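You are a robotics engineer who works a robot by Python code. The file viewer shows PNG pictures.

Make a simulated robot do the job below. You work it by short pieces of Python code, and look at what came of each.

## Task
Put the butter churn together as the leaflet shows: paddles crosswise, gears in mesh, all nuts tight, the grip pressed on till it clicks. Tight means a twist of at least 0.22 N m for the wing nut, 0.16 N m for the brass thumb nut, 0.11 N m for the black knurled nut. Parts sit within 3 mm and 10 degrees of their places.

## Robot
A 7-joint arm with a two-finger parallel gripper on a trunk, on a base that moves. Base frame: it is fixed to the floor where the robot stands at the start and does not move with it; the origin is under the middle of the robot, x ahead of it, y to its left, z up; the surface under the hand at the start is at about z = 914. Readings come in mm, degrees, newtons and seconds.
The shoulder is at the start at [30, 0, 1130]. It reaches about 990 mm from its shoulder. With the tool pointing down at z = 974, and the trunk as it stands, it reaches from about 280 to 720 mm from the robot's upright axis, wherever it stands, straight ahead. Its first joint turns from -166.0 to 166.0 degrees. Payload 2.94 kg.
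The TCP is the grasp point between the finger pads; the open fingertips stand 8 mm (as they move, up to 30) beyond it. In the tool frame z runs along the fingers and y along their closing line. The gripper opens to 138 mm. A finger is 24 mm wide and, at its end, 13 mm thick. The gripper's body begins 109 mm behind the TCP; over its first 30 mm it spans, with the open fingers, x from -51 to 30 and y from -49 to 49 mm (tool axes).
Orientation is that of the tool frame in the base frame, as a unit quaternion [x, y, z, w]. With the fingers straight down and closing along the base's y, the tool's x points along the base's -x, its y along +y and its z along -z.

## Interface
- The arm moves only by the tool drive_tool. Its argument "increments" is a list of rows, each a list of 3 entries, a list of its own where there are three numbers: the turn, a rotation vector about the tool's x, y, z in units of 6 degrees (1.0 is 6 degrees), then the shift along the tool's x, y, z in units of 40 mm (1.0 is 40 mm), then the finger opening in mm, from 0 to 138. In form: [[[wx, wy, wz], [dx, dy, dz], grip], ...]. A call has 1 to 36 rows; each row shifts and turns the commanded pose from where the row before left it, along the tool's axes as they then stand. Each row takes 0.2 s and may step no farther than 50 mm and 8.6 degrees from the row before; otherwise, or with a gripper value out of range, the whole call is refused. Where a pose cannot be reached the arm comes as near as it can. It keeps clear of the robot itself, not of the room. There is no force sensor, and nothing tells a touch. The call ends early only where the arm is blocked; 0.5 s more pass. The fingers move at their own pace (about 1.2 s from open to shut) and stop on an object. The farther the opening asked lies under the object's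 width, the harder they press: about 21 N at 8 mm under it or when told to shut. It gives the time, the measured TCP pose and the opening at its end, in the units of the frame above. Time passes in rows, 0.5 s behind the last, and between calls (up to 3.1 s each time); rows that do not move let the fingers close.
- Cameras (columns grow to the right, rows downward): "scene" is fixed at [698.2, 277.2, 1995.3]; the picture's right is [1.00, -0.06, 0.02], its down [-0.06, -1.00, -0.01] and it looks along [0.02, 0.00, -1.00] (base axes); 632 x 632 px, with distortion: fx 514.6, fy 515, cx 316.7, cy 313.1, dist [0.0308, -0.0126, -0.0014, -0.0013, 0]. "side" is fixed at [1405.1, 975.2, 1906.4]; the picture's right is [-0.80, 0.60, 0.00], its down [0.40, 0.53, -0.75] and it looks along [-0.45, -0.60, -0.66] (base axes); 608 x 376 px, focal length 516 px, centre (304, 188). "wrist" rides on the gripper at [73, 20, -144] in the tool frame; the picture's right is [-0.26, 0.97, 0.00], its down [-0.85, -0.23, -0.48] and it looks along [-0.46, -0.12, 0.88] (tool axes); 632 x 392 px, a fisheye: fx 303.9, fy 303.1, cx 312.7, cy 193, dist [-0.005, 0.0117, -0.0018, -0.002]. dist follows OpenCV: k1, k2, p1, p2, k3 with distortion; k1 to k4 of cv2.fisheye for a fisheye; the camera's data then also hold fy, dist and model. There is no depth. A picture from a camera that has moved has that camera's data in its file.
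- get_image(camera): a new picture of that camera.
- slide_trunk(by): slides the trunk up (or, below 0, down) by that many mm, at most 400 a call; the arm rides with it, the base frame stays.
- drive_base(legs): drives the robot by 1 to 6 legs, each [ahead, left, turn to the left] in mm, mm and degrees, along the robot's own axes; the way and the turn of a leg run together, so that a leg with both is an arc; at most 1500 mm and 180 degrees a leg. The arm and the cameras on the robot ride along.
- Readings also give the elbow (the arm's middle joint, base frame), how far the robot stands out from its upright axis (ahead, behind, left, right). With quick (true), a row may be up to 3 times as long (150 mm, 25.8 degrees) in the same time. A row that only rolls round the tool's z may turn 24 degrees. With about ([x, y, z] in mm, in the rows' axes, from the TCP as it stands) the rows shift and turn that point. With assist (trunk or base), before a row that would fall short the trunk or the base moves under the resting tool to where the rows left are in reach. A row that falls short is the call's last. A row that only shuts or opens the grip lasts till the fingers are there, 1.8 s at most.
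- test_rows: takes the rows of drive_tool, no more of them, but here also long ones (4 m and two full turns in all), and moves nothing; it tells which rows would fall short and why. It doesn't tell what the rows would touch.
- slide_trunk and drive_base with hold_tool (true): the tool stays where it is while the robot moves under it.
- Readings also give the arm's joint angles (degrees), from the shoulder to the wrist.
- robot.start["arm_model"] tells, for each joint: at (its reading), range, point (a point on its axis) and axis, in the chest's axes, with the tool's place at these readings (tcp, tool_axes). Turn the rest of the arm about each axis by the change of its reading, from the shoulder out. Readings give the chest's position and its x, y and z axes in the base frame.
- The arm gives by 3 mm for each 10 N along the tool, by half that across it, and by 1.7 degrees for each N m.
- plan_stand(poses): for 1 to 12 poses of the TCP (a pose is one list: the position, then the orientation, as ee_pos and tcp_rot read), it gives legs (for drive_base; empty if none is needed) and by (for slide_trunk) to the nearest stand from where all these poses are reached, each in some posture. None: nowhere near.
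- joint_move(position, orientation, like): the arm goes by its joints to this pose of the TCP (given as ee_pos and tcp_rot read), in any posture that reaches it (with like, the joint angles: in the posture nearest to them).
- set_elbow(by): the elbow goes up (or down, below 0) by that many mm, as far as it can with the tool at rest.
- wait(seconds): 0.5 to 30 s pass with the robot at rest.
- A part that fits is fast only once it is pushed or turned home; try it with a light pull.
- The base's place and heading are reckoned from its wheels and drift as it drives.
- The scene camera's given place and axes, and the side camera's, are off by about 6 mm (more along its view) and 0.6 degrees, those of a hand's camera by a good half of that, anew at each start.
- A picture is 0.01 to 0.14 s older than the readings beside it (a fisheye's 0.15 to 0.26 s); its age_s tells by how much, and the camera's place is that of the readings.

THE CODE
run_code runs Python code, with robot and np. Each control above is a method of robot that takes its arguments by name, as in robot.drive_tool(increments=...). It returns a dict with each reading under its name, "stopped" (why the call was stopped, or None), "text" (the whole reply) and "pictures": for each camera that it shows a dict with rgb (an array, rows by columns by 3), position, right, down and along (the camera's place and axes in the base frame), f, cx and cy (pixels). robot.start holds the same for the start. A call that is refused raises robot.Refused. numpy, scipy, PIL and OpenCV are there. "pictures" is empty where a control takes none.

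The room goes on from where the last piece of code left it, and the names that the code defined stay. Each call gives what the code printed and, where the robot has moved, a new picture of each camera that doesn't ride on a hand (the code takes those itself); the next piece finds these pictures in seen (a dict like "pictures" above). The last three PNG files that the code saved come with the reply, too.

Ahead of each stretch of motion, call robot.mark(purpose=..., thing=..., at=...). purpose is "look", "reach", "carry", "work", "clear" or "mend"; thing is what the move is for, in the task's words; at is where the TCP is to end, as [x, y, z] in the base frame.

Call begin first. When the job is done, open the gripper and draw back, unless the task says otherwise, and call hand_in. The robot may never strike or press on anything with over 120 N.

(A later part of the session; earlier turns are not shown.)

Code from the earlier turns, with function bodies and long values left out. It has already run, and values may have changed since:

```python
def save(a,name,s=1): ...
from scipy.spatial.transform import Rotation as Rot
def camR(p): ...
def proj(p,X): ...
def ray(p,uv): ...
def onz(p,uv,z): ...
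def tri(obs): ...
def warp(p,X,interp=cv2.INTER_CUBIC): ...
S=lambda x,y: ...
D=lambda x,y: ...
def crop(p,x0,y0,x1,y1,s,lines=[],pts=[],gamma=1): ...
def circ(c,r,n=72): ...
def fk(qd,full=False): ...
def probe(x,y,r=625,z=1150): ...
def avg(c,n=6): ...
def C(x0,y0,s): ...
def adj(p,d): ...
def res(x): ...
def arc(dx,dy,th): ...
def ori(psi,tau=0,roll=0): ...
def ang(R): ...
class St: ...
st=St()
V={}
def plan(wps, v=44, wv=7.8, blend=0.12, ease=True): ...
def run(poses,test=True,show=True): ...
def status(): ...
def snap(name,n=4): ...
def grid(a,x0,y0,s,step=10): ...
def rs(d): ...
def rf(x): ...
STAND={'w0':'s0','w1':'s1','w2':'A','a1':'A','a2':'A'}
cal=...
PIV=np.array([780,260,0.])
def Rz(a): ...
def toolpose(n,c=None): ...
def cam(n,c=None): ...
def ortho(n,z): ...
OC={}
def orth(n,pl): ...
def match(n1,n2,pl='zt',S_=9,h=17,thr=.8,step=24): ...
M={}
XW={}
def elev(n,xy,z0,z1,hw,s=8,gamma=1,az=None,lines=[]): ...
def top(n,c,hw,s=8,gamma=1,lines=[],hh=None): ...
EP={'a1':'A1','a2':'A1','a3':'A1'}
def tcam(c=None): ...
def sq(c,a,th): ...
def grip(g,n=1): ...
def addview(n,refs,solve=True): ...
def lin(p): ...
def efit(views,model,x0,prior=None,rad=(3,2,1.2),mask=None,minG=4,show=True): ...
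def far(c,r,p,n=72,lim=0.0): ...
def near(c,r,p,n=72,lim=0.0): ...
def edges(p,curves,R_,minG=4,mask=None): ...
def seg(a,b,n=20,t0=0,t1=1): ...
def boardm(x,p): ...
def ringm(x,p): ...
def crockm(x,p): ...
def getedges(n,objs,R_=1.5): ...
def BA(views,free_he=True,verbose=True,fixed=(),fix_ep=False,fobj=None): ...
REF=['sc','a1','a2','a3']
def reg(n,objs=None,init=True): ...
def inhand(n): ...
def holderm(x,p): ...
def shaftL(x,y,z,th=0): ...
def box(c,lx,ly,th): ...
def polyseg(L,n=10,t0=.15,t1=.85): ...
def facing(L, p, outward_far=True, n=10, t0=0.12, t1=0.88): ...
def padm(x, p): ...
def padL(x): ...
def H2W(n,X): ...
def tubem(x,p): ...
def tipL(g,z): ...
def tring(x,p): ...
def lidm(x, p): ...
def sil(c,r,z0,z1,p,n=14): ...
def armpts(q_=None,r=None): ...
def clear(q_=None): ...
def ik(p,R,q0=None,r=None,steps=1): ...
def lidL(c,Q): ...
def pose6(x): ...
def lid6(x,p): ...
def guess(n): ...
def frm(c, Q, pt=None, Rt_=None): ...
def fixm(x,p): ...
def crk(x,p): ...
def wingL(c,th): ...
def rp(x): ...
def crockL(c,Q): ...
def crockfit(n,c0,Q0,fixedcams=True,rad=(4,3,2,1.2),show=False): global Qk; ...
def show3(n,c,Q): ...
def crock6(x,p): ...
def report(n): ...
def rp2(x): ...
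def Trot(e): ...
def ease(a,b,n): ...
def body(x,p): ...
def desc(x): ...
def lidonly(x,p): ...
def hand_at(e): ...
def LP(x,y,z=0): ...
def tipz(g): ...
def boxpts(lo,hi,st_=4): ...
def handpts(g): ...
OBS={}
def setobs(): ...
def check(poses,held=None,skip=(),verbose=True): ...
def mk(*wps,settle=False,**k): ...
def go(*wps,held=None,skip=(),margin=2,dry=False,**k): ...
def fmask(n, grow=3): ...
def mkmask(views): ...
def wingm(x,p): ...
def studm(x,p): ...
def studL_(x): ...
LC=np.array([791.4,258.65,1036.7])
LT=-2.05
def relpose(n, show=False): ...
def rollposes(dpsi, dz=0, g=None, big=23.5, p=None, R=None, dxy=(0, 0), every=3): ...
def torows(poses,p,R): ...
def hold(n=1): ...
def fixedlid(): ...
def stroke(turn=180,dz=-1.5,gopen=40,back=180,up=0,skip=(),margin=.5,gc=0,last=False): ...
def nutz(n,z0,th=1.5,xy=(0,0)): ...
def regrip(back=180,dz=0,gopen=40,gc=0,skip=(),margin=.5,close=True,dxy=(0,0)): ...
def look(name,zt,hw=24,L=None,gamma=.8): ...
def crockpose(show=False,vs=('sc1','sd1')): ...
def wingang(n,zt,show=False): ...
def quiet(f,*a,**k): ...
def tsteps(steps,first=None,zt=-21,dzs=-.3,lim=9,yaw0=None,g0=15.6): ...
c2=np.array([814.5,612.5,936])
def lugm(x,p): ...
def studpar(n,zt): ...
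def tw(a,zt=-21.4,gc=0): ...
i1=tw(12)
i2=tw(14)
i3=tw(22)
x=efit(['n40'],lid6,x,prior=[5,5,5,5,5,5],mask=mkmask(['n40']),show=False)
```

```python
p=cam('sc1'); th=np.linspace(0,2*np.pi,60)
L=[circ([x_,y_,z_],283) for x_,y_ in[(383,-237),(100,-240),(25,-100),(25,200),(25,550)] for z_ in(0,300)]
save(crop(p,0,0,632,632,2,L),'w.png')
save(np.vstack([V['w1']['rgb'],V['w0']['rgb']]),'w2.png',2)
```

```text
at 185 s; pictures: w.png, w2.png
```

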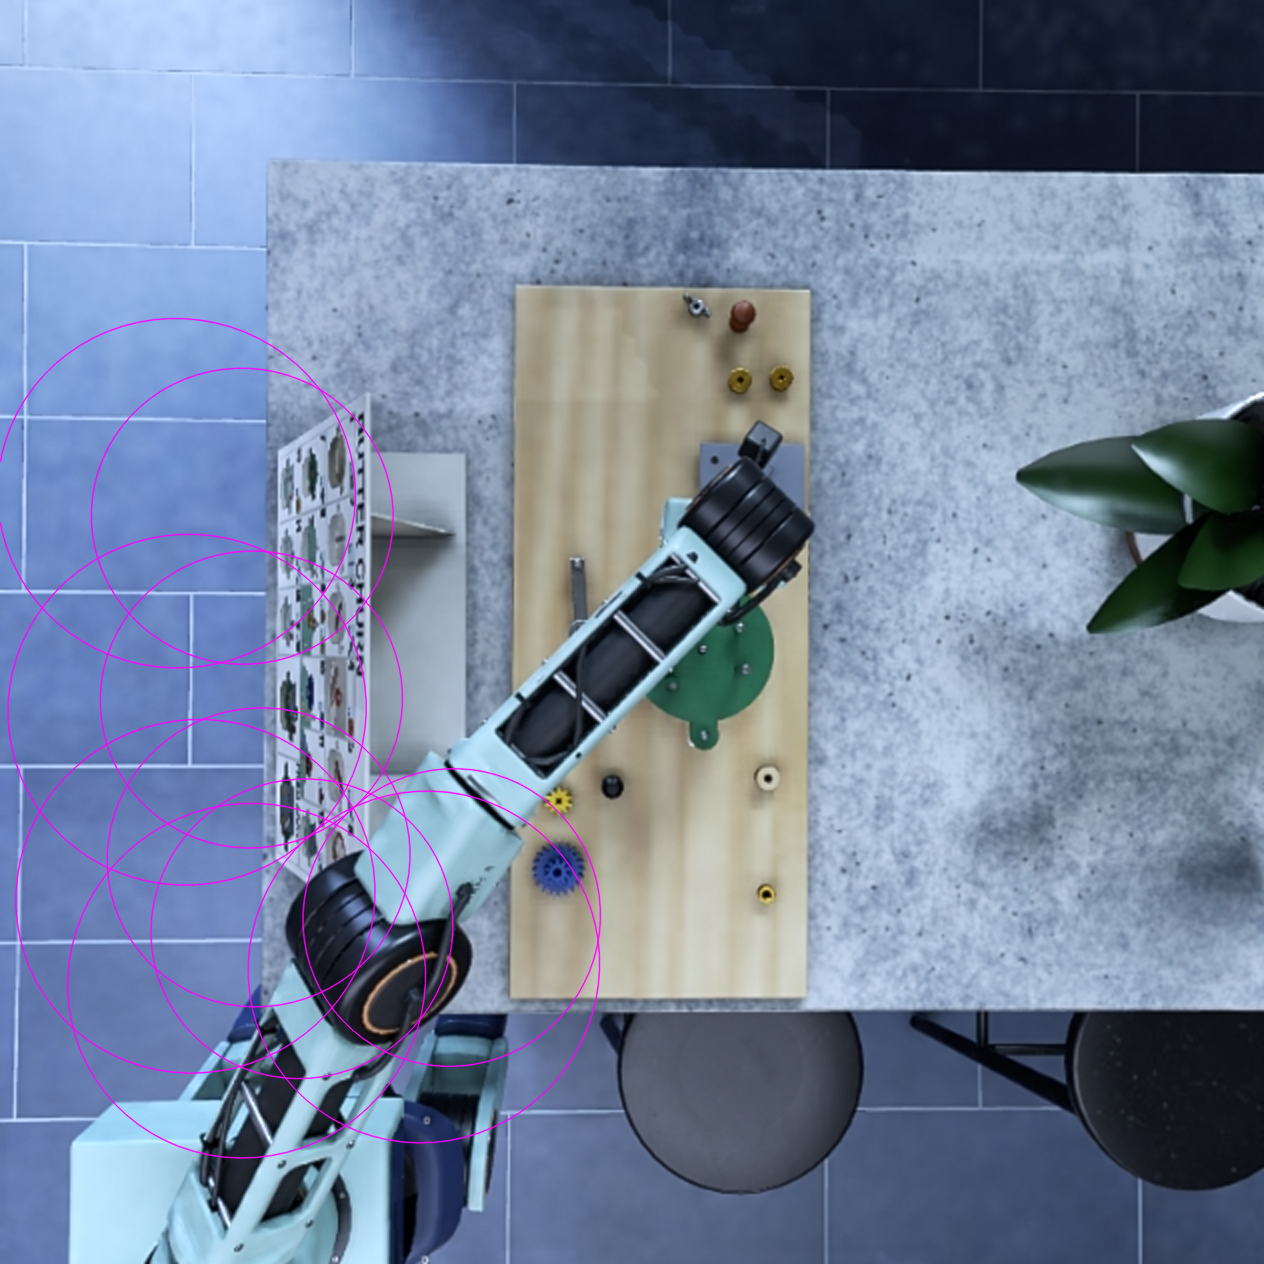

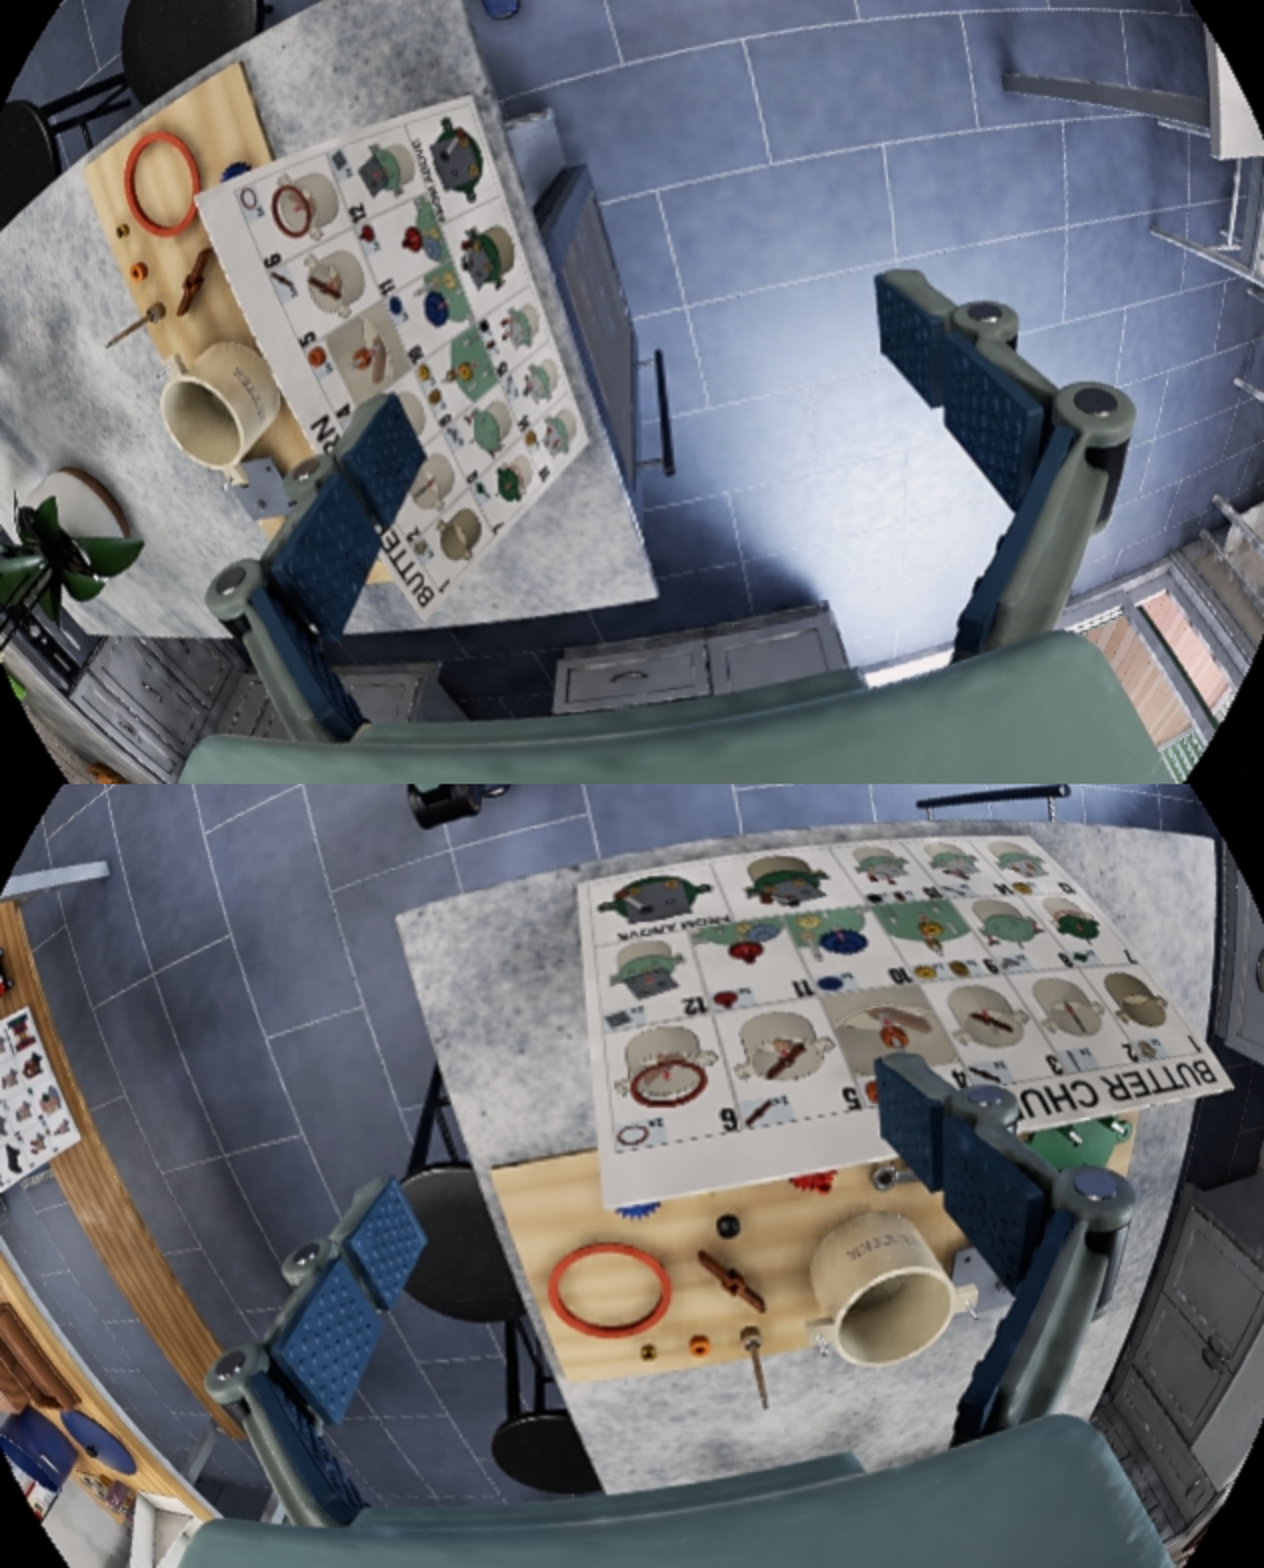

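```python
OBS.update(wingL=(794.7,339.8,17.5,1058))
pT=np.array([700,222,1278.]); RT_=ori(53,20)
W=[(st.p+[0,0,45],None,32,22),((768,308,1180),ori(-75),32),((735,265,1245),ori(-10,5),32),(pT,RT_,32)]
sv=(st.g,st.last); st.g=32; st.last=dict(st.last,finger_gap=32)
go(*W,skip=('wingL','studL','lugL','crock'),dry=True)
st.g,st.last=sv
q_=st.last['joint angles']
for w in W: q_=ik(w[0],w[1] if w[1] is not None else st.R,q_); print(np.round(q_),clear(q_))
qT=q_
# the new stand
def fake(x,y,h):
    r=dict(st.last); x0,y0,h0=r['robot x, y, heading']; Q=Rz(h-h0); r['chest position']=(Q@(np.array(r['chest position'])-[x0,y0,0])+[x,y,0]).tolist(); r['chest axes']=(np.array(r['chest axes'])@Q.T).tolist(); return r
def clearr(q_,r):
    pts,t_=armpts(q_,r); E=seg(XW['lTR'],XW['lTL'],60)
    return np.round([np.linalg.norm(seg(pts[a],pts[b],30)[:,None]-E[None],axis=-1).min() for a,b in[(2,3),(3,4),(4,5),(5,6)]]),np.round(np.linalg.norm(pts[1]-pts[5]))
rF=fake(28,555,34); pts,t_=armpts(qT,rF); print('shoulder',pts[1],'tcp',t_)
def tcpfor(c,psi,tau,d): return np.array(c,float)-ori(psi,tau)[:,2]*d
for nm,c,psi,tau in[('b1',(855.5,534,933),0,22),('b2',(898.5,534,933),0,29),('grip',(859.5,596,950),3,23),('wing',(814.5,612.5,931),-40,21),('s1',(737,393,933),-45,29),('s2',(697,415,933),-60,22),('s3',(650,400,950),-70,23)]:
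    p_=tcpfor(c,psi,tau,28); q2=ik(p_,ori(psi,tau),qT,rF); print(nm,np.round(q2),clearr(q2,rF))
for uv0,uv1 in[((1060/2,(793-784)/2),(672/2,470/2)),((920/2,(805-784)/2),(658/2,352/2))]: print(tri([(cam('w0'),np.array(uv0)),(cam('w1'),np.array(uv1))]))
```

```text
clearance: pstudL 33.4@4, postL 33.7@1, short 43.8@1, shaft 66.4@1, tall 72.8@5, pstudR 87.6@5 of 23
every row is in reach
[ 24.  67. -43.  28.  39.  92. 142.] [151. 178. 230. 308.]
[ 18.  54. -43.  44.  34.  90. 115.] [205. 244. 284. 323.]
[ 12.  38. -37.  60.  18.  85.  54.] [261. 324. 349. 336.]
[  8.  11. -29.  93.   7.  57.  -5.] [318. 418. 381. 326.]
shoulder [  48.88  571.75 1229.71] tcp [ 585.57  579.5  1278.01]
b1 [ 31.  75. -20.  37.  25.  49. -12.] (array([197., 146., 135., 227.]), np.float64(696.0))
b2 [ 32.  80. -20.  27.  26.  46. -11.] (array([170., 121., 116., 235.]), np.float64(706.0))
grip [ 26.  73. -20.  38.  24.  49. -10.] (array([222., 181., 172., 249.]), np.float64(694.0))
wing [ 14.  75. -34.  39.  19.  56.  45.] (array([265., 239., 231., 292.]), np.float64(692.0))
s1 [ 20.  60. -36.  79.  24.  26.  26.] (array([301., 206.,  97., 111.]), np.float64(591.0))
s2 [ 17.  60. -38.  78.  23.  38.  42.] (array([312., 221., 115., 123.]), np.float64(595.0))
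s3 [ 14.  56. -41.  86.  20.  37.  52.] (array([344., 247., 102.,  92.]), np.float64(564.0))
(array([326.36, 735.82, 676.55]), [array([0.4, 0.2]), array([ 0.1, -0.4])])
(array([324.9 , 701.02, 271.78]), [array([-0.3, -0.1]), array([-0. ,  0.3])])
at 185 s; pictures: scene, side
```

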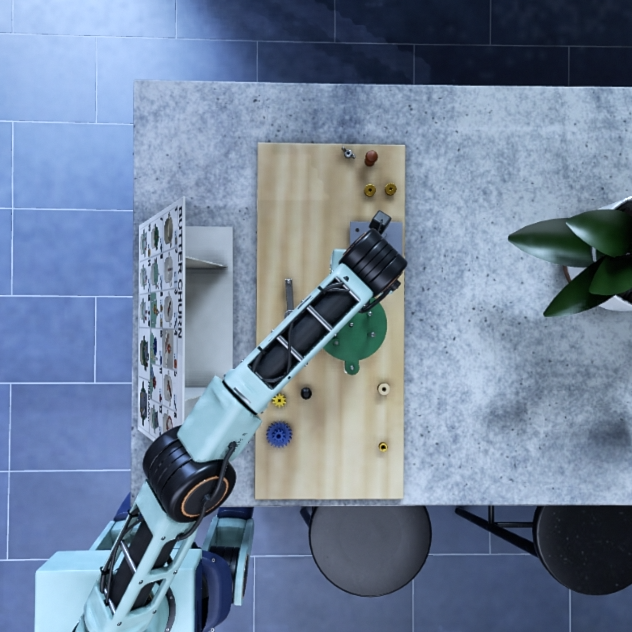

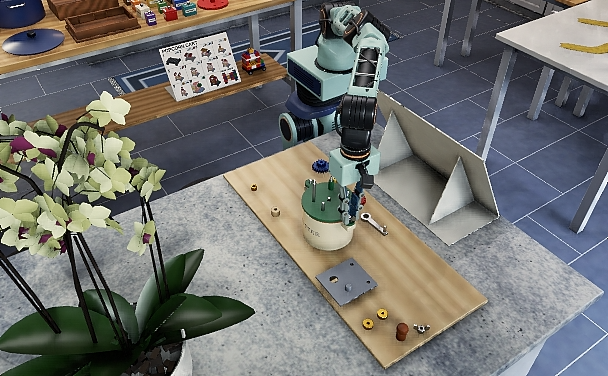

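```python
robot.mark(purpose='clear',thing='wing nut',at=pT.tolist())
grip(32)
go(*W,skip=('wingL','studL','lugL','crock'),settle=True)
snap('o1'); reg('o1',['board']); fixedlid()
x=efit(['sc1','sd1','o1'],lid6,[*LC,LT,0,-1],prior=[5,5,5,5,5,5],mask=mkmask(['sc1','sd1','o1']),show=False); print(x)
save(crop(cam('o1'),200,20,460,220,5),'w.png')
```

```text
t 186.0 cmd [ 795.15  340.45 1068.09] [-98.  -0.   0.] | meas-cmd [-1.05  1.65 -1.29] [ 0.16 -0.01  0.13] gap 32.6 q [21.8, 67.9, -42.8, 35.4, 39.4, 85.0, 139.6] up 3.0
clearance: pstudL 33.4@4, postL 33.6@1, short 43.8@1, shaft 66.4@1, tall 72.8@5, pstudR 87.6@5 of 25
t 191.2 cmd [ 700.  222. 1278.] [53. 20. -0.] | meas-cmd [-1.   1.5 -0.5] [-0.03  0.16  0.1 ] gap 32.6 q [8.7, 11.2, -28.5, 93.1, 7.2, 57.4, -4.8] up 3.0
o1 cam in cmd tool [  73.44   20.09 -141.98]
o1 {'sc': 247, 'a1': 134, 'a2': 115, 'a3': 69} o1 true-cmd [-0.52 -0.26 -0.81] [ 0.12  0.1  -0.01]
scene noise 1.1211389675156174
side noise 1.0832896018683305
[ 791.53  260.18 1038.21   -1.56    0.37   -1.3 ]
at 191 s; pictures: scene, side, w.png
```

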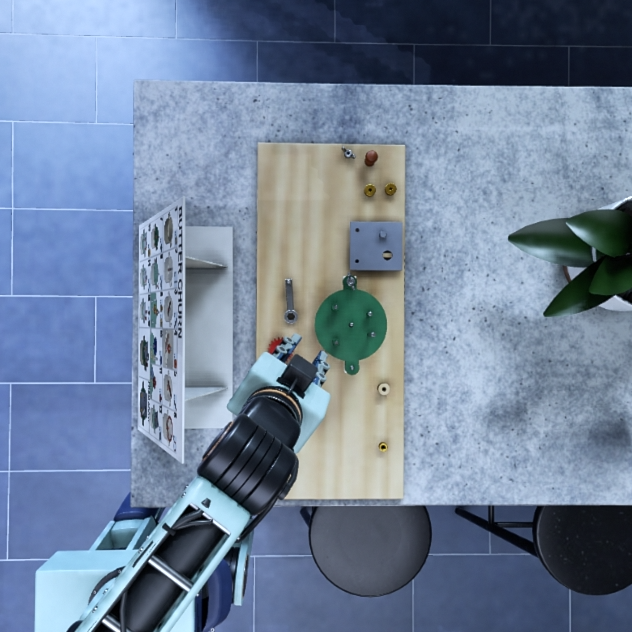

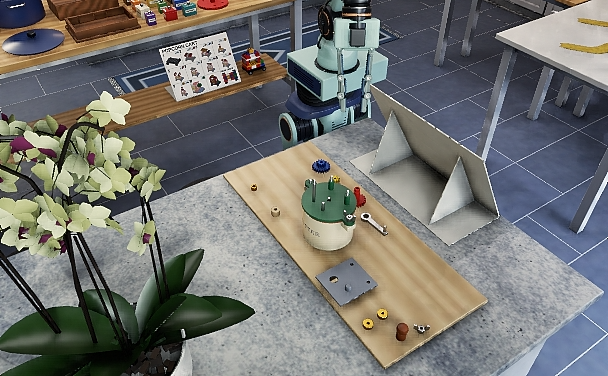

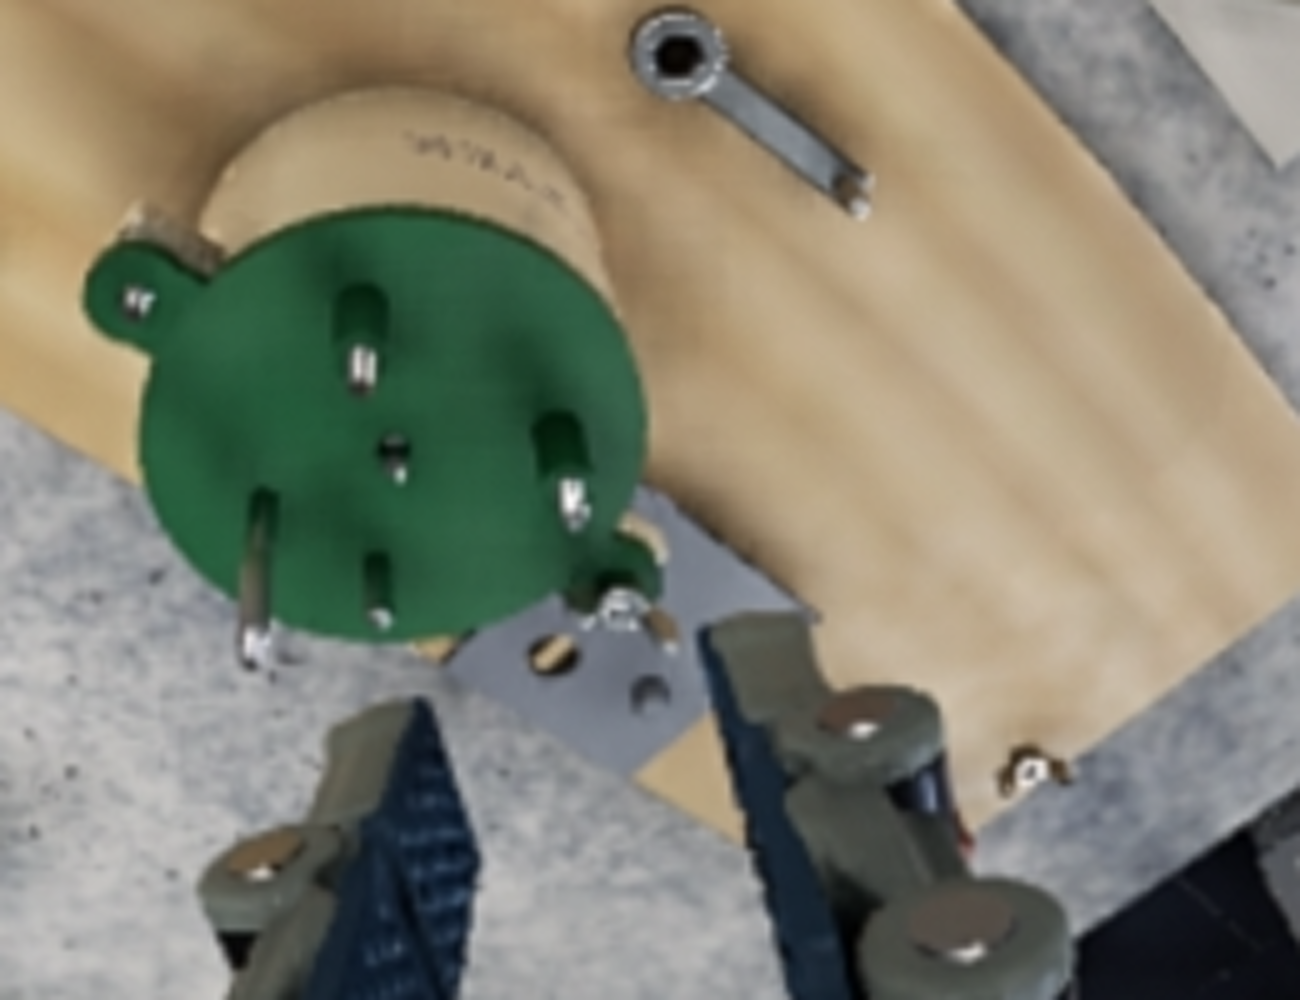

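```python
def legto(a,b):
    d=Rz(-a[2])[:2,:2]@(np.array(b[:2])-a[:2]); return arc(d[0],d[1],b[2]-a[2])
def arcpts(a,leg,n=12):
    out=[]; 
    for s in np.linspace(0,1,n):
        t=np.radians(leg[2])*s
        Vm=np.eye(2) if abs(t)<1e-9 else np.array([[np.sin(t),-(1-np.cos(t))],[1-np.cos(t),np.sin(t)]])/t
        out.append(np.r_[a[:2]+Rz(a[2])[:2,:2]@Vm@(np.array(leg[:2])*s),a[2]+leg[2]*s])
    return np.array(out)
A0=np.array(st.last['robot x, y, heading']); B0=np.array([135,-240,A0[2]]); F0=np.array([40,558,33.])
legs=[legto(A0,B0),legto(B0,F0)]; print(legs); print(np.round(arcpts(B0,legs[1])))
pA_,RA_=st.p.copy(),st.R.copy()
robot.mark(purpose='reach',thing='brass thumb nut',at=[845,534,960])
r=robot.drive_base(legs=legs); print(r['text']); st.last=r
B_=np.array(r['robot x, y, heading']); Q=Rz(B_[2]-A0[2]); st.p=Q@(pA_-[A0[0],A0[1],0])+[B_[0],B_[1],0]; st.R=Q@RA_; status()
```

```text
[[-15.918703058636762, 247.70160454250382, 0.0], [667.5110294345368, 500.0705904340264, -53.900000000000006]]
[[ 135. -240.   87.]
 [  96. -175.   82.]
 [  62. -107.   77.]
 [  34.  -37.   72.]
 [  13.   36.   67.]
 [  -3.  110.   62.]
 [ -12.  185.   58.]
 [ -14.  261.   53.]
 [ -10.  337.   48.]
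 [   0.  412.   43.]
 [  17.  486.   38.]
 [  40.  558.   33.]]
clock: 198.5
ee_pos: [591.6, 574.7, 1277.2]
tcp_rot: [0.01, 0.985, -0.001, 0.172]
finger_gap: 32.6
joint angles: [8.7, 11.2, -28.5, 93.0, 7.2, 57.5, -4.7]
elbow: [152.9, 601.9, 1578.3]
trunk travel left (down, up): [-450.0, 3.0]
robot x, y, heading: [30.5, 559.5, 32.7]
stands out: [513.0, 283.0, 283.0, 330.0]
chest position: [30.5, 561.9, 1228.8]
chest axes: [[0.8405, 0.5419, 0.0004], [-0.5419, 0.8405, 0.0004], [-0.0002, -0.0005, 1.0]]
cut short: leg 2
t 198.5 cmd [ 588.5   571.34 1278.  ] [-1.2 20.  -0. ] | meas-cmd [ 3.1   3.36 -0.8 ] [0.09 0.19 0.05] gap 32.6 q [8.7, 11.2, -28.5, 93.0, 7.2, 57.5, -4.7] up 3.0
at 199 s; pictures: scene, side
```

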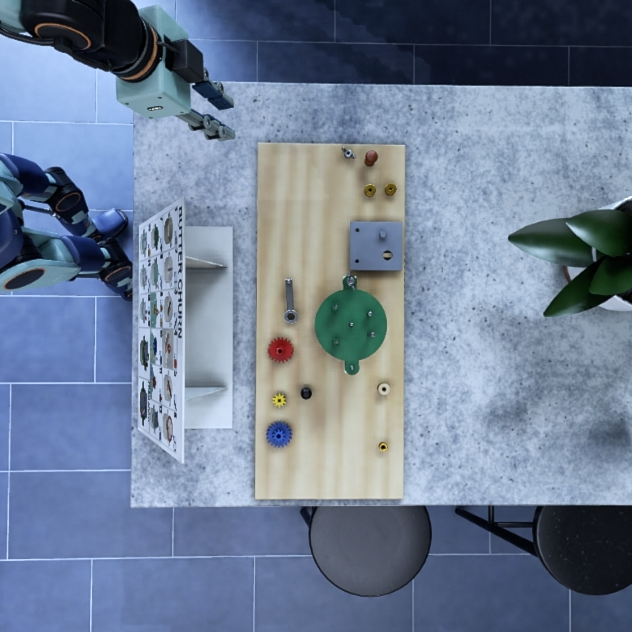

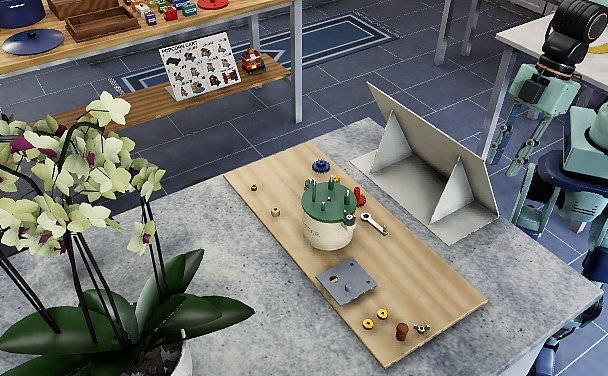

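```python
def newstand(name,view):
    st.stand=name; st.ep=name+'1'; cal['stand'][name]=np.zeros(3)
    r=st.last; st.p=np.array(r['ee_pos'])+[.5,0,.6]; 
    snap(view); STAND[view]=name; EP[view]=st.ep; cal['d'][view]=np.zeros(6)
    for it in range(3):
        OC.pop((view,'zt'),None)
        for r_ in REF:
            m=match(r_,view,'zt',S_=22 if it==0 else 8,thr=.75)
            if len(m)>=4: M[r_,view,'zt']=m
            else: M.pop((r_,view,'zt'),None)
        print({r_:len(M.get((r_,view,'zt'),[])) for r_ in REF})
        if it: getedges(view,['board'],2.5 if it==1 else 1.5)
        BA([view],free_he=False,fixed=REF,verbose=False)
    OC.pop((view,'zt'),None)
def tow(X): s=cal['stand'][st.stand]; return Rz(s[2])@(np.array(X,float)-PIV)+PIV+[s[0],s[1],0]
def dmeas():
    r=st.last; Rm=Rz(cal['stand'][st.stand][2])@Rot.from_quat(r['tcp_rot']).as_matrix()
    return tow(r['ee_pos'])-st.p,np.degrees(Rot.from_matrix(Rm@st.R.T).as_rotvec())
def status():
    r=st.last; a,b=dmeas()
    print('t',r['clock'],'cmd',st.p,ang(st.R),'| meas-cmd',a,b,'gap',r['finger_gap'],'q',r['joint angles'],'up',r['trunk travel left (down, up)'][1])
newstand('F','p1'); status()
save(crop(cam('p1'),0,0,632,392,2,lidL(LC+[0,1,1.5],Rz(LT))+wingL(c2,-40)+[circ([855.5,534,937],12),circ([898.5,534,937],12)]),'w.png')
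```

```text
p1 cam in cmd tool [  73.2    18.93 -144.55]
{'sc': 53, 'a1': 0, 'a2': 0, 'a3': 6}
epoch F1 [ 7.22 -5.   -1.43  0.12  0.12  0.31]
F [ 7.57 -5.15  0.2 ]
p1 true-cmd [ 0. -0. -0.] [0.06 0.06 0.  ]
{'sc': 52, 'a1': 4, 'a2': 4, 'a3': 8}
epoch F1 [ 0.06 -0.01 -0.54  0.05  0.05  0.  ]
F [ 7.77 -5.31  0.2 ]
p1 true-cmd [ 0. -0. -0.] [0.02 0.02 0.  ]
{'sc': 52, 'a1': 4, 'a2': 4, 'a3': 8}
epoch F1 [-0.01  0.01 -0.14  0.02  0.02  0.  ]
F [ 7.81 -5.35  0.21]
p1 true-cmd [-0.  0. -0.] [0.01 0.01 0.  ]
t 198.5 cmd [ 597.91  568.11 1277.48] [-0.95 19.81  0.19] | meas-cmd [ 0.36  0.55 -0.28] [-0.09  0.   -0.05] gap 32.6 q [8.7, 11.2, -28.5, 93.0, 7.2, 57.5, -4.7] up 3.0
at 199 s; pictures: w.png
```

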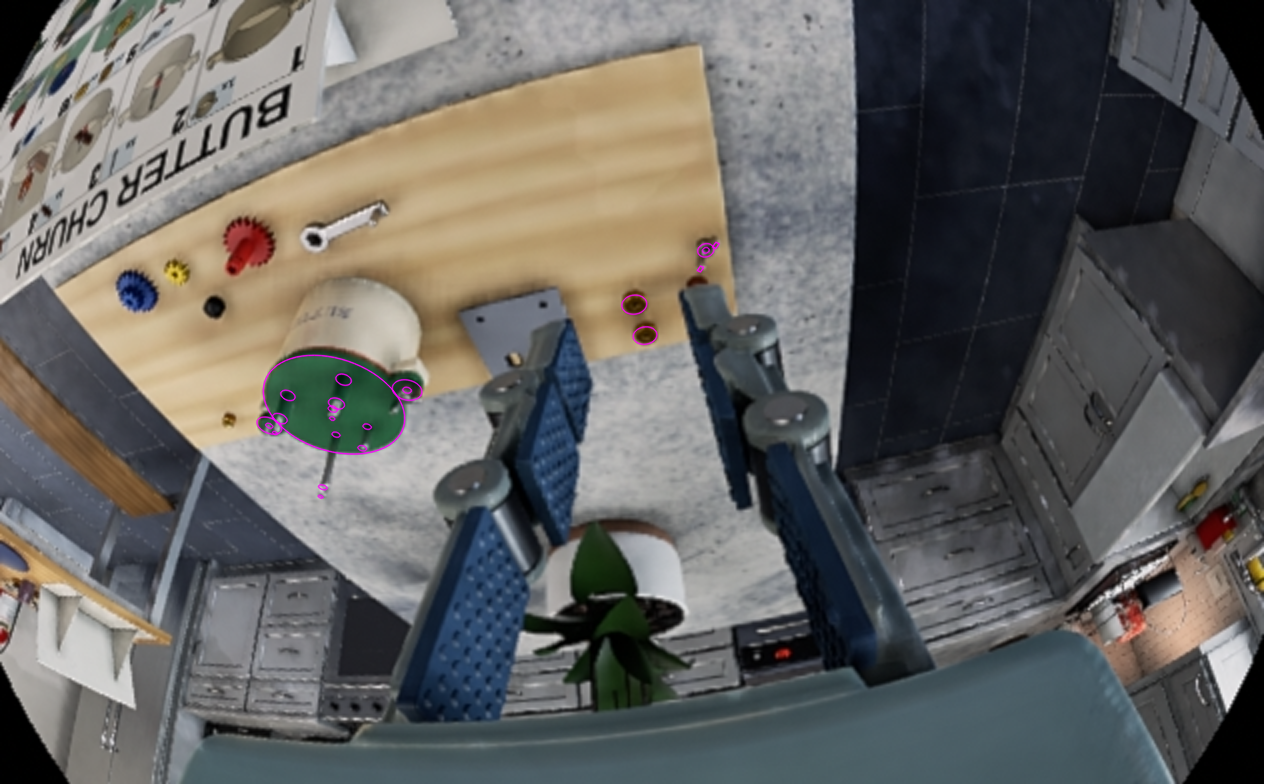

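```python
def fixread():
    r=st.last
    if not r.get('_w'):
        r=dict(r); r['chest position']=tow(r['chest position']).tolist(); r['chest axes']=(np.array(r['chest axes'])@Rz(cal['stand'][st.stand][2]).T).tolist(); r['_w']=1; st.last=r
_run0=run
def run(poses,test=True,show=True):
    try: return _run0(poses,test,show)
    finally: fixread()
fixread()
def cylm(x,p): 
    c=np.array(x[:3]); return [circ(c,x[3],48),circ(c,x[4],20),near([c[0],c[1],925.4],x[3],p,48,.3)]
def visible(c,names,lim=480):
    L=[]
    for n in names:
        p=cam(n); d=np.array(c)-p['position']; uv=proj(p,c)
        if 12<uv[0]<620 and 12<uv[1]<380 and np.linalg.norm(d)<lim and not fmask(n,8)[int(uv[1]),int(uv[0])]: L.append((np.linalg.norm(d),n))
    return [n for d,n in sorted(L)]
good=['a3','a4','a7','a8','b1','c1','d1','e3','f0','m1','m2','m3','m4','n1','n2','n4','n5','n6','n24','o1','p1']
BR=[]
for c in([855.5,534,937],[898.5,534,937]):
    vs=[v for v in visible(c,good) if v in('f0','m1','m2','n2','n4','n5','n24','p1')]; print(vs)
    BR.append(efit(vs+['sc1'],cylm,[*c,12,3.3],prior=[3,3,3,1,1],show=False)); print(BR[-1])
ims=[elev(n,BR[0][:2],912,952,20,9,gamma=.8,lines=[circ(BR[0][:3],BR[0][3]),circ([*BR[0][:2],925.4],BR[0][3])]) for n in('f0','n2','m1','n4')]
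ig=[elev(n,(859.5,596),912,980,20,9,gamma=.6) for n in('f0','n2','m1','n4')]
save(np.vstack([np.hstack(ims),np.hstack(ig)]),'w.png')
```

```text
['m1', 'n2', 'm2', 'n5', 'n24', 'n4']
[856.17 535.93 936.38  11.19   3.36]
['m1', 'n2', 'm2', 'n24']
[897.99 534.58 938.22  11.05   3.26]
at 199 s; pictures: w.png
```

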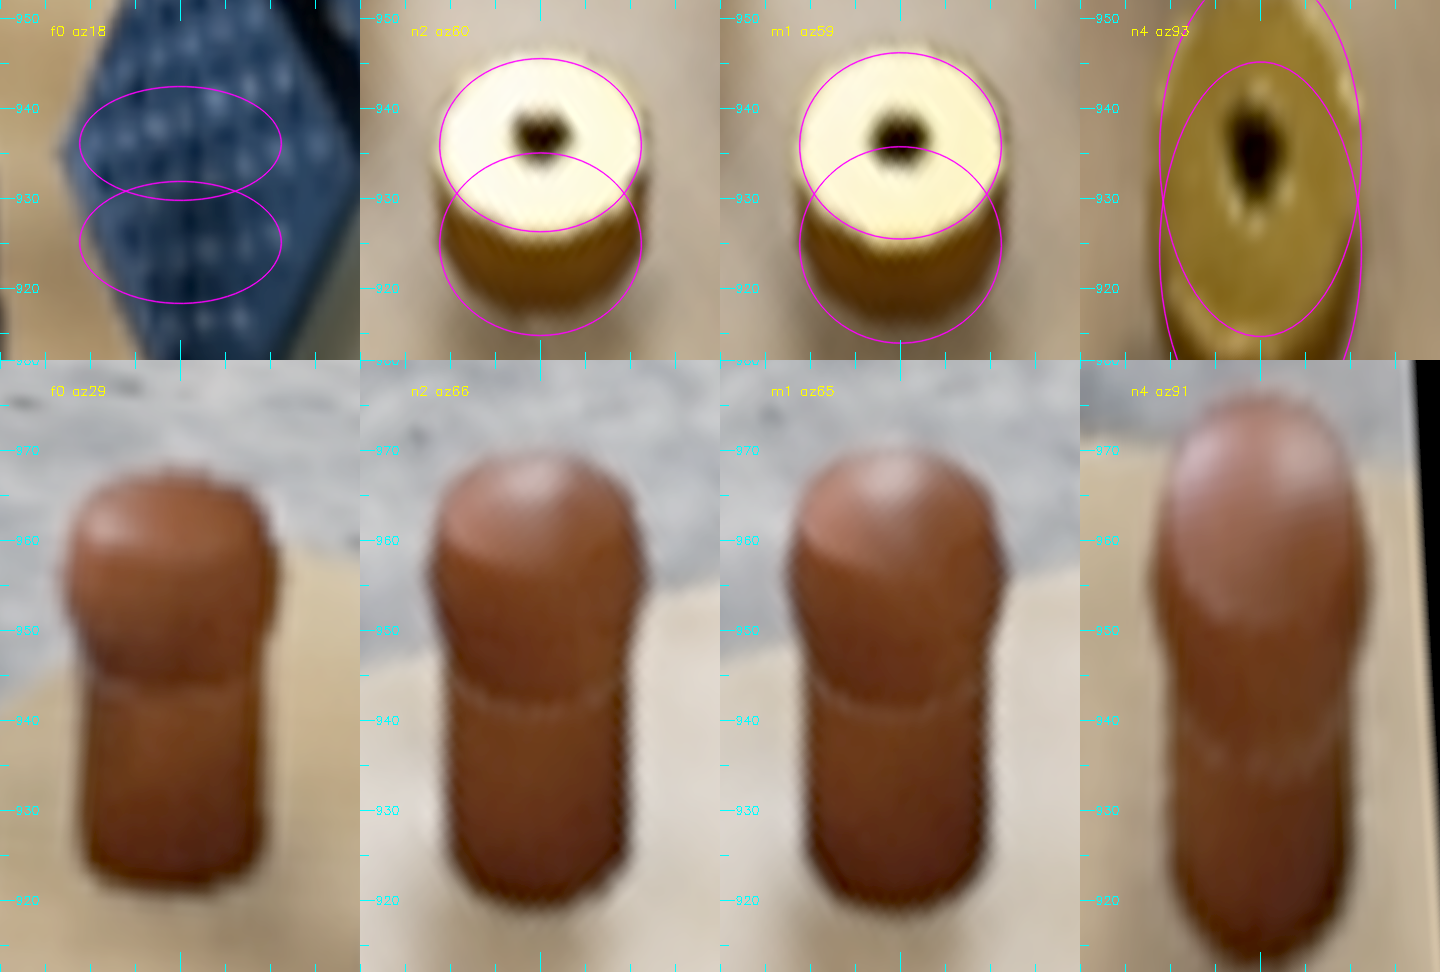

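```python
GR=np.array([859.3,595.8])
OBS.update(b1=(*BR[0][:2],11.5,937),b2=(*BR[1][:2],11.5,937.5),grip=(*GR,12,964),wing2=(814.5,612.5,17,947),plate=(862,418,60,940),pc1=(821,461,12,940),pc2=(908,455,12,940),pc3=(816,381,12,940),lsup=(560,395,25,1000),lsup2=(520,395,25,1080))
def tiltpose(c,psi,tau,zc=927.1,back=6,g=24):
    R=ori(psi,tau); f=np.array([np.cos(np.radians(psi)),np.sin(np.radians(psi)),0]); corner=np.r_[c[:2],zc]-back*f
    return corner-tipz(g)*R[:,2]-12*R[:,0],R
def armclear(ps,q0=None):
    q_=np.array(st.last['joint angles']) if q0 is None else q0; m=1e9; dm=0
    for p_,R_,g_ in ps:
        q_=ik(p_,R_,q_); m=min(m,clear(q_).min()); pts,_=armpts(q_); dm=max(dm,np.linalg.norm(pts[1]-pts[5]))
    print('arm axis to leaflet',m,'max reach',round(dm),'end q',np.round(q_)); return m
for tau in(26,28,30): p_,R_=tiltpose(BR[1],-2,tau); armclear([(p_,R_,0)])
pg,Rg=tiltpose(BR[1],-2,29); ph_=pg+[-10,0,34]
W=[((720,556,1170),ori(-2,26),38),(ph_+[-25,1,40],Rg,38),(ph_,Rg,38,30)]
armclear(mk(*W))
robot.mark(purpose='reach',thing='brass thumb nut',at=pg.tolist())
go(*W,settle=True,margin=8)
snap('p2'); reg('p2',['board'])
BR[1]=efit(['p2','n2','m1','sc1'],cylm,BR[1],prior=[3,3,3,1,1],show=False); BR[0]=efit(['p2','n2','m1','n4','sc1'],cylm,BR[0],prior=[3,3,3,1,1],show=False); print(BR)
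save(crop(cam('p2'),230,40,460,230,6,[circ(b[:3],b[3]) for b in BR]+[circ([*b[:2],925.4],b[3]) for b in BR]+[circ([*GR,925.4],10),circ([*GR,956],12)]),'w.png')
```

```text
arm axis to leaflet 119.0 max reach 710 end q [ 31.  82. -21.  23.  24.  51.  -6.]
arm axis to leaflet 132.0 max reach 700 end q [ 30.  77. -20.  33.  25.  44.  -9.]
arm axis to leaflet 137.0 max reach 691 end q [ 29.  74. -19.  40.  26.  38. -11.]
arm axis to leaflet 158.0 max reach 685 end q [ 29.  70. -20.  44.  25.  41. -11.]
clearance: grip 19.0@13, b2 26.5@12, b1 31.4@12, plate 34.0@12, board 35.3@12, pc2 46.5@12 of 13
t 201.5 cmd [878.19 534.92 992.72] [-2. 29.  0.] | meas-cmd [ 2.21 -0.63 -0.42] [-0.26  0.26  0.01] gap 37.2 q [28.9, 70.1, -18.7, 42.5, 23.9, 40.9, -10.5] up 3.0
p2 cam in cmd tool [  78.8    24.71 -146.68]
p2 {'sc': 70, 'a1': 18, 'a2': 7, 'a3': 28} p2 true-cmd [-1.77 -1.98 -0.78] [-0.26  0.14  0.05]
[array([856.06, 535.13, 937.42,  11.01,   3.04]), array([898.44, 534.88, 938.  ,  11.14,   3.07])]
at 201 s; pictures: scene, side, w.png
```

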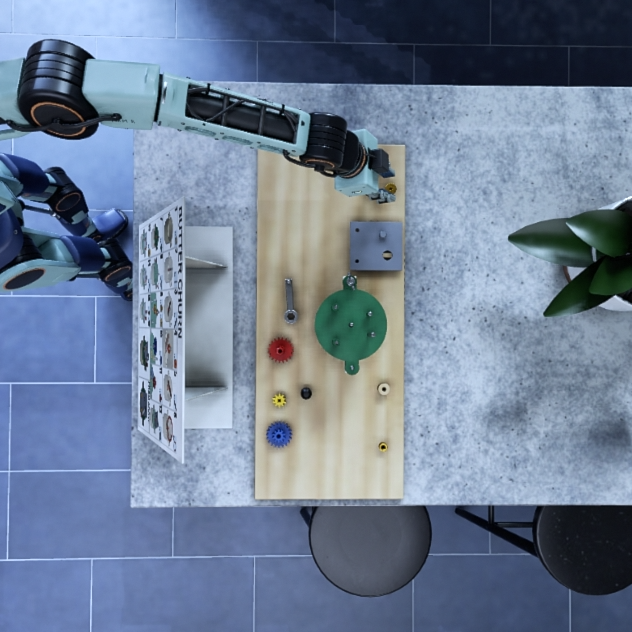

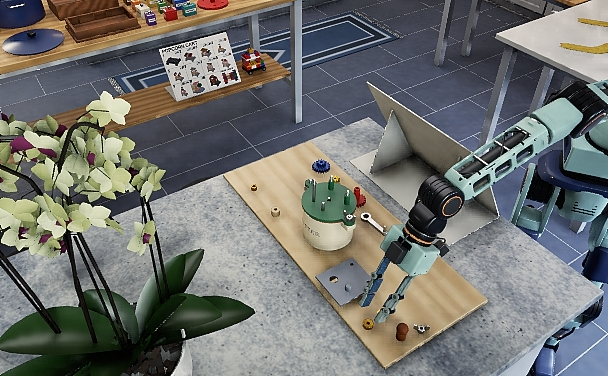

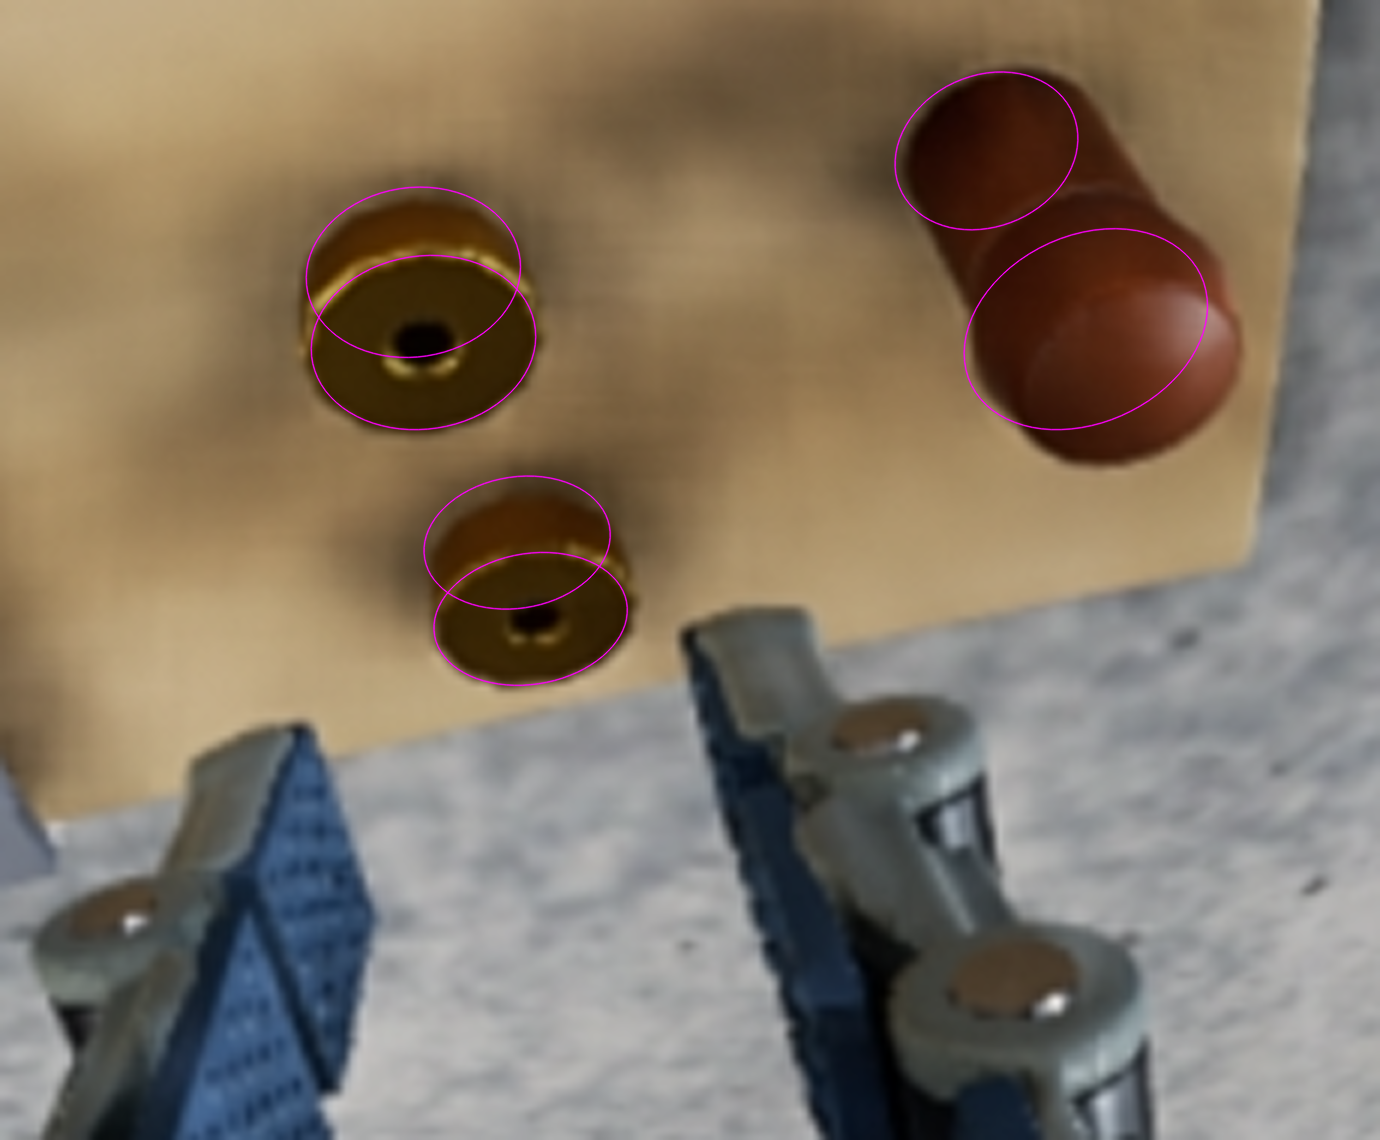

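```python
offF=np.array([-1.6,-1.9,-.8])
pg,Rg=tiltpose(BR[1],-2,29,zc=927.4); pg=pg-offF
go((pg+[-4,0,13],Rg,36,22),(pg,Rg,36,10),skip=('b2',),margin=1)
grip(0)
snap('p3'); save(crop(inhand('p3'),250,100,400,230,7),'w.png')
```

```text
clearance: board 2.4@4, grip 11.0@3, plate 21.8@4, b1 22.4@4, pc2 33.9@4, knob 47.2@2 of 4
t 202.6 cmd [890.23 537.13 959.82] [-2. 29.  0.] | meas-cmd [ 0.54  1.2  -0.62] [-0.29  0.15  0.12] gap 36.4 q [29.9, 76.9, -19.0, 33.9, 23.5, 42.4, -8.3] up 3.0
t 203.3 cmd [890.23 537.13 959.82] [-2. 29.  0.] | meas-cmd [ 0.55  1.1  -0.72] [-0.29  0.15  0.12] gap 23.3 q [29.9, 76.9, -19.0, 33.8, 23.5, 42.4, -8.3] up 3.0
p3 cam in cmd tool [  78.23   24.52 -146.36]
at 203 s; pictures: scene, side, w.png
```

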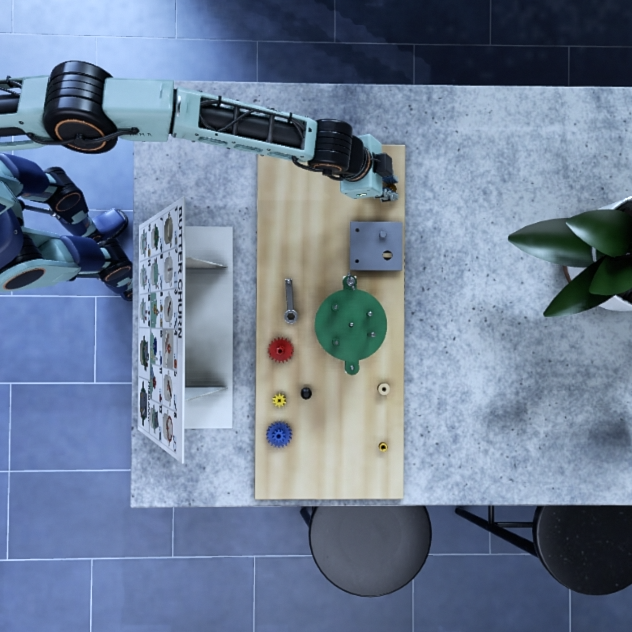

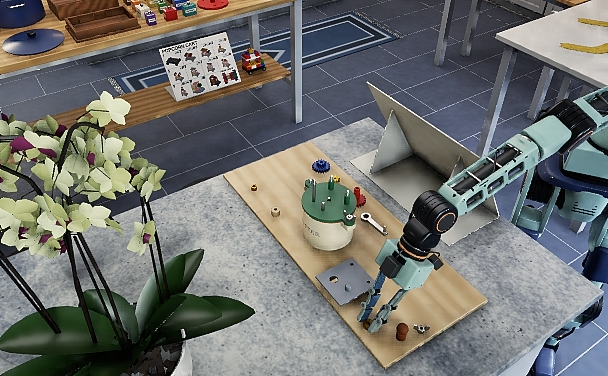

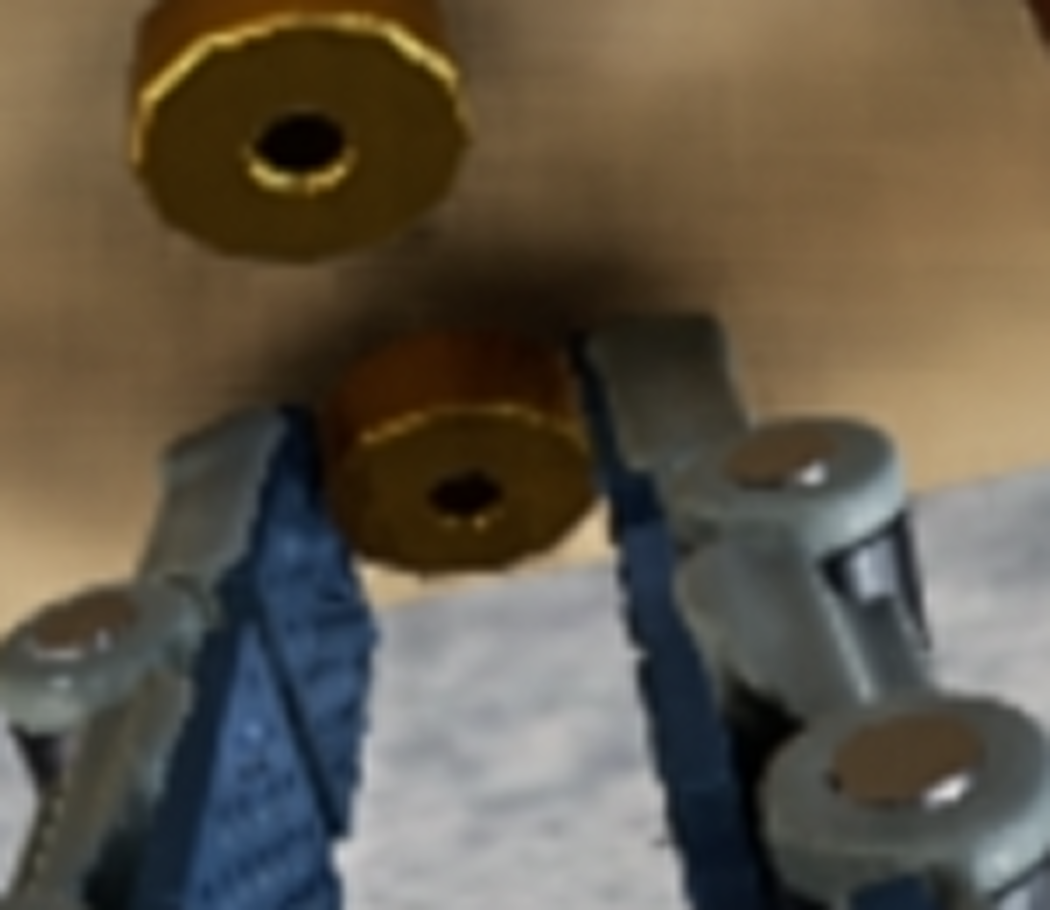

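```python
def heldpts(c,r,z0,z1):
    X=np.vstack([circ([c[0],c[1],z],r,16) for z in np.linspace(z0,z1,3)]); return (X-st.p)@st.R
S1=np.array([737,393.]); S2=np.array([697,415.]); S3=np.array([650,402.])
c=np.r_[BR[1][:2],925.4]-offF*[1,1,0]; f=frm(c,np.eye(3)); H=heldpts(c,12,926.5,938); del OBS['b2']
pe,Re=f([*S1,925.6],Rz(-53))
W=[(st.p+[-4,0,28],None,0,22),(*f([840,505,985],Rz(-18)),0),(*f([760,425,975],Rz(-48)),0),(pe+[0,0,16],Re,0,30),(pe,Re,0,10)]
armclear(mk(*W))
robot.mark(purpose='carry',thing='brass thumb nut',at=pe.tolist())
go(*W,held=H,skip=('board',),margin=6)
snap('p4'); save(crop(inhand('p4'),250,100,400,230,7),'w.png')
```

```text
arm axis to leaflet 118.0 max reach 696 end q [ 14.  64. -43.  77.  27.  32.  36.]
clearance: b1 17.9@2, grip 18.0@1, plate 32.5@1, crankpin 33.1@12, pc3 40.2@12, pc1 40.4@7 of 12
t 206.1 cmd [731.38 401.03 960.02] [-55.  29.  -0.] | meas-cmd [ 0.51 -1.19 -0.02] [ 0.01 -0.02 -0.03] gap 23.3 q [13.7, 64.0, -43.7, 77.2, 27.6, 31.6, 35.8] up 3.0
p4 cam in cmd tool [  79.75   16.68 -147.2 ]
at 206 s; pictures: scene, side, w.png
```

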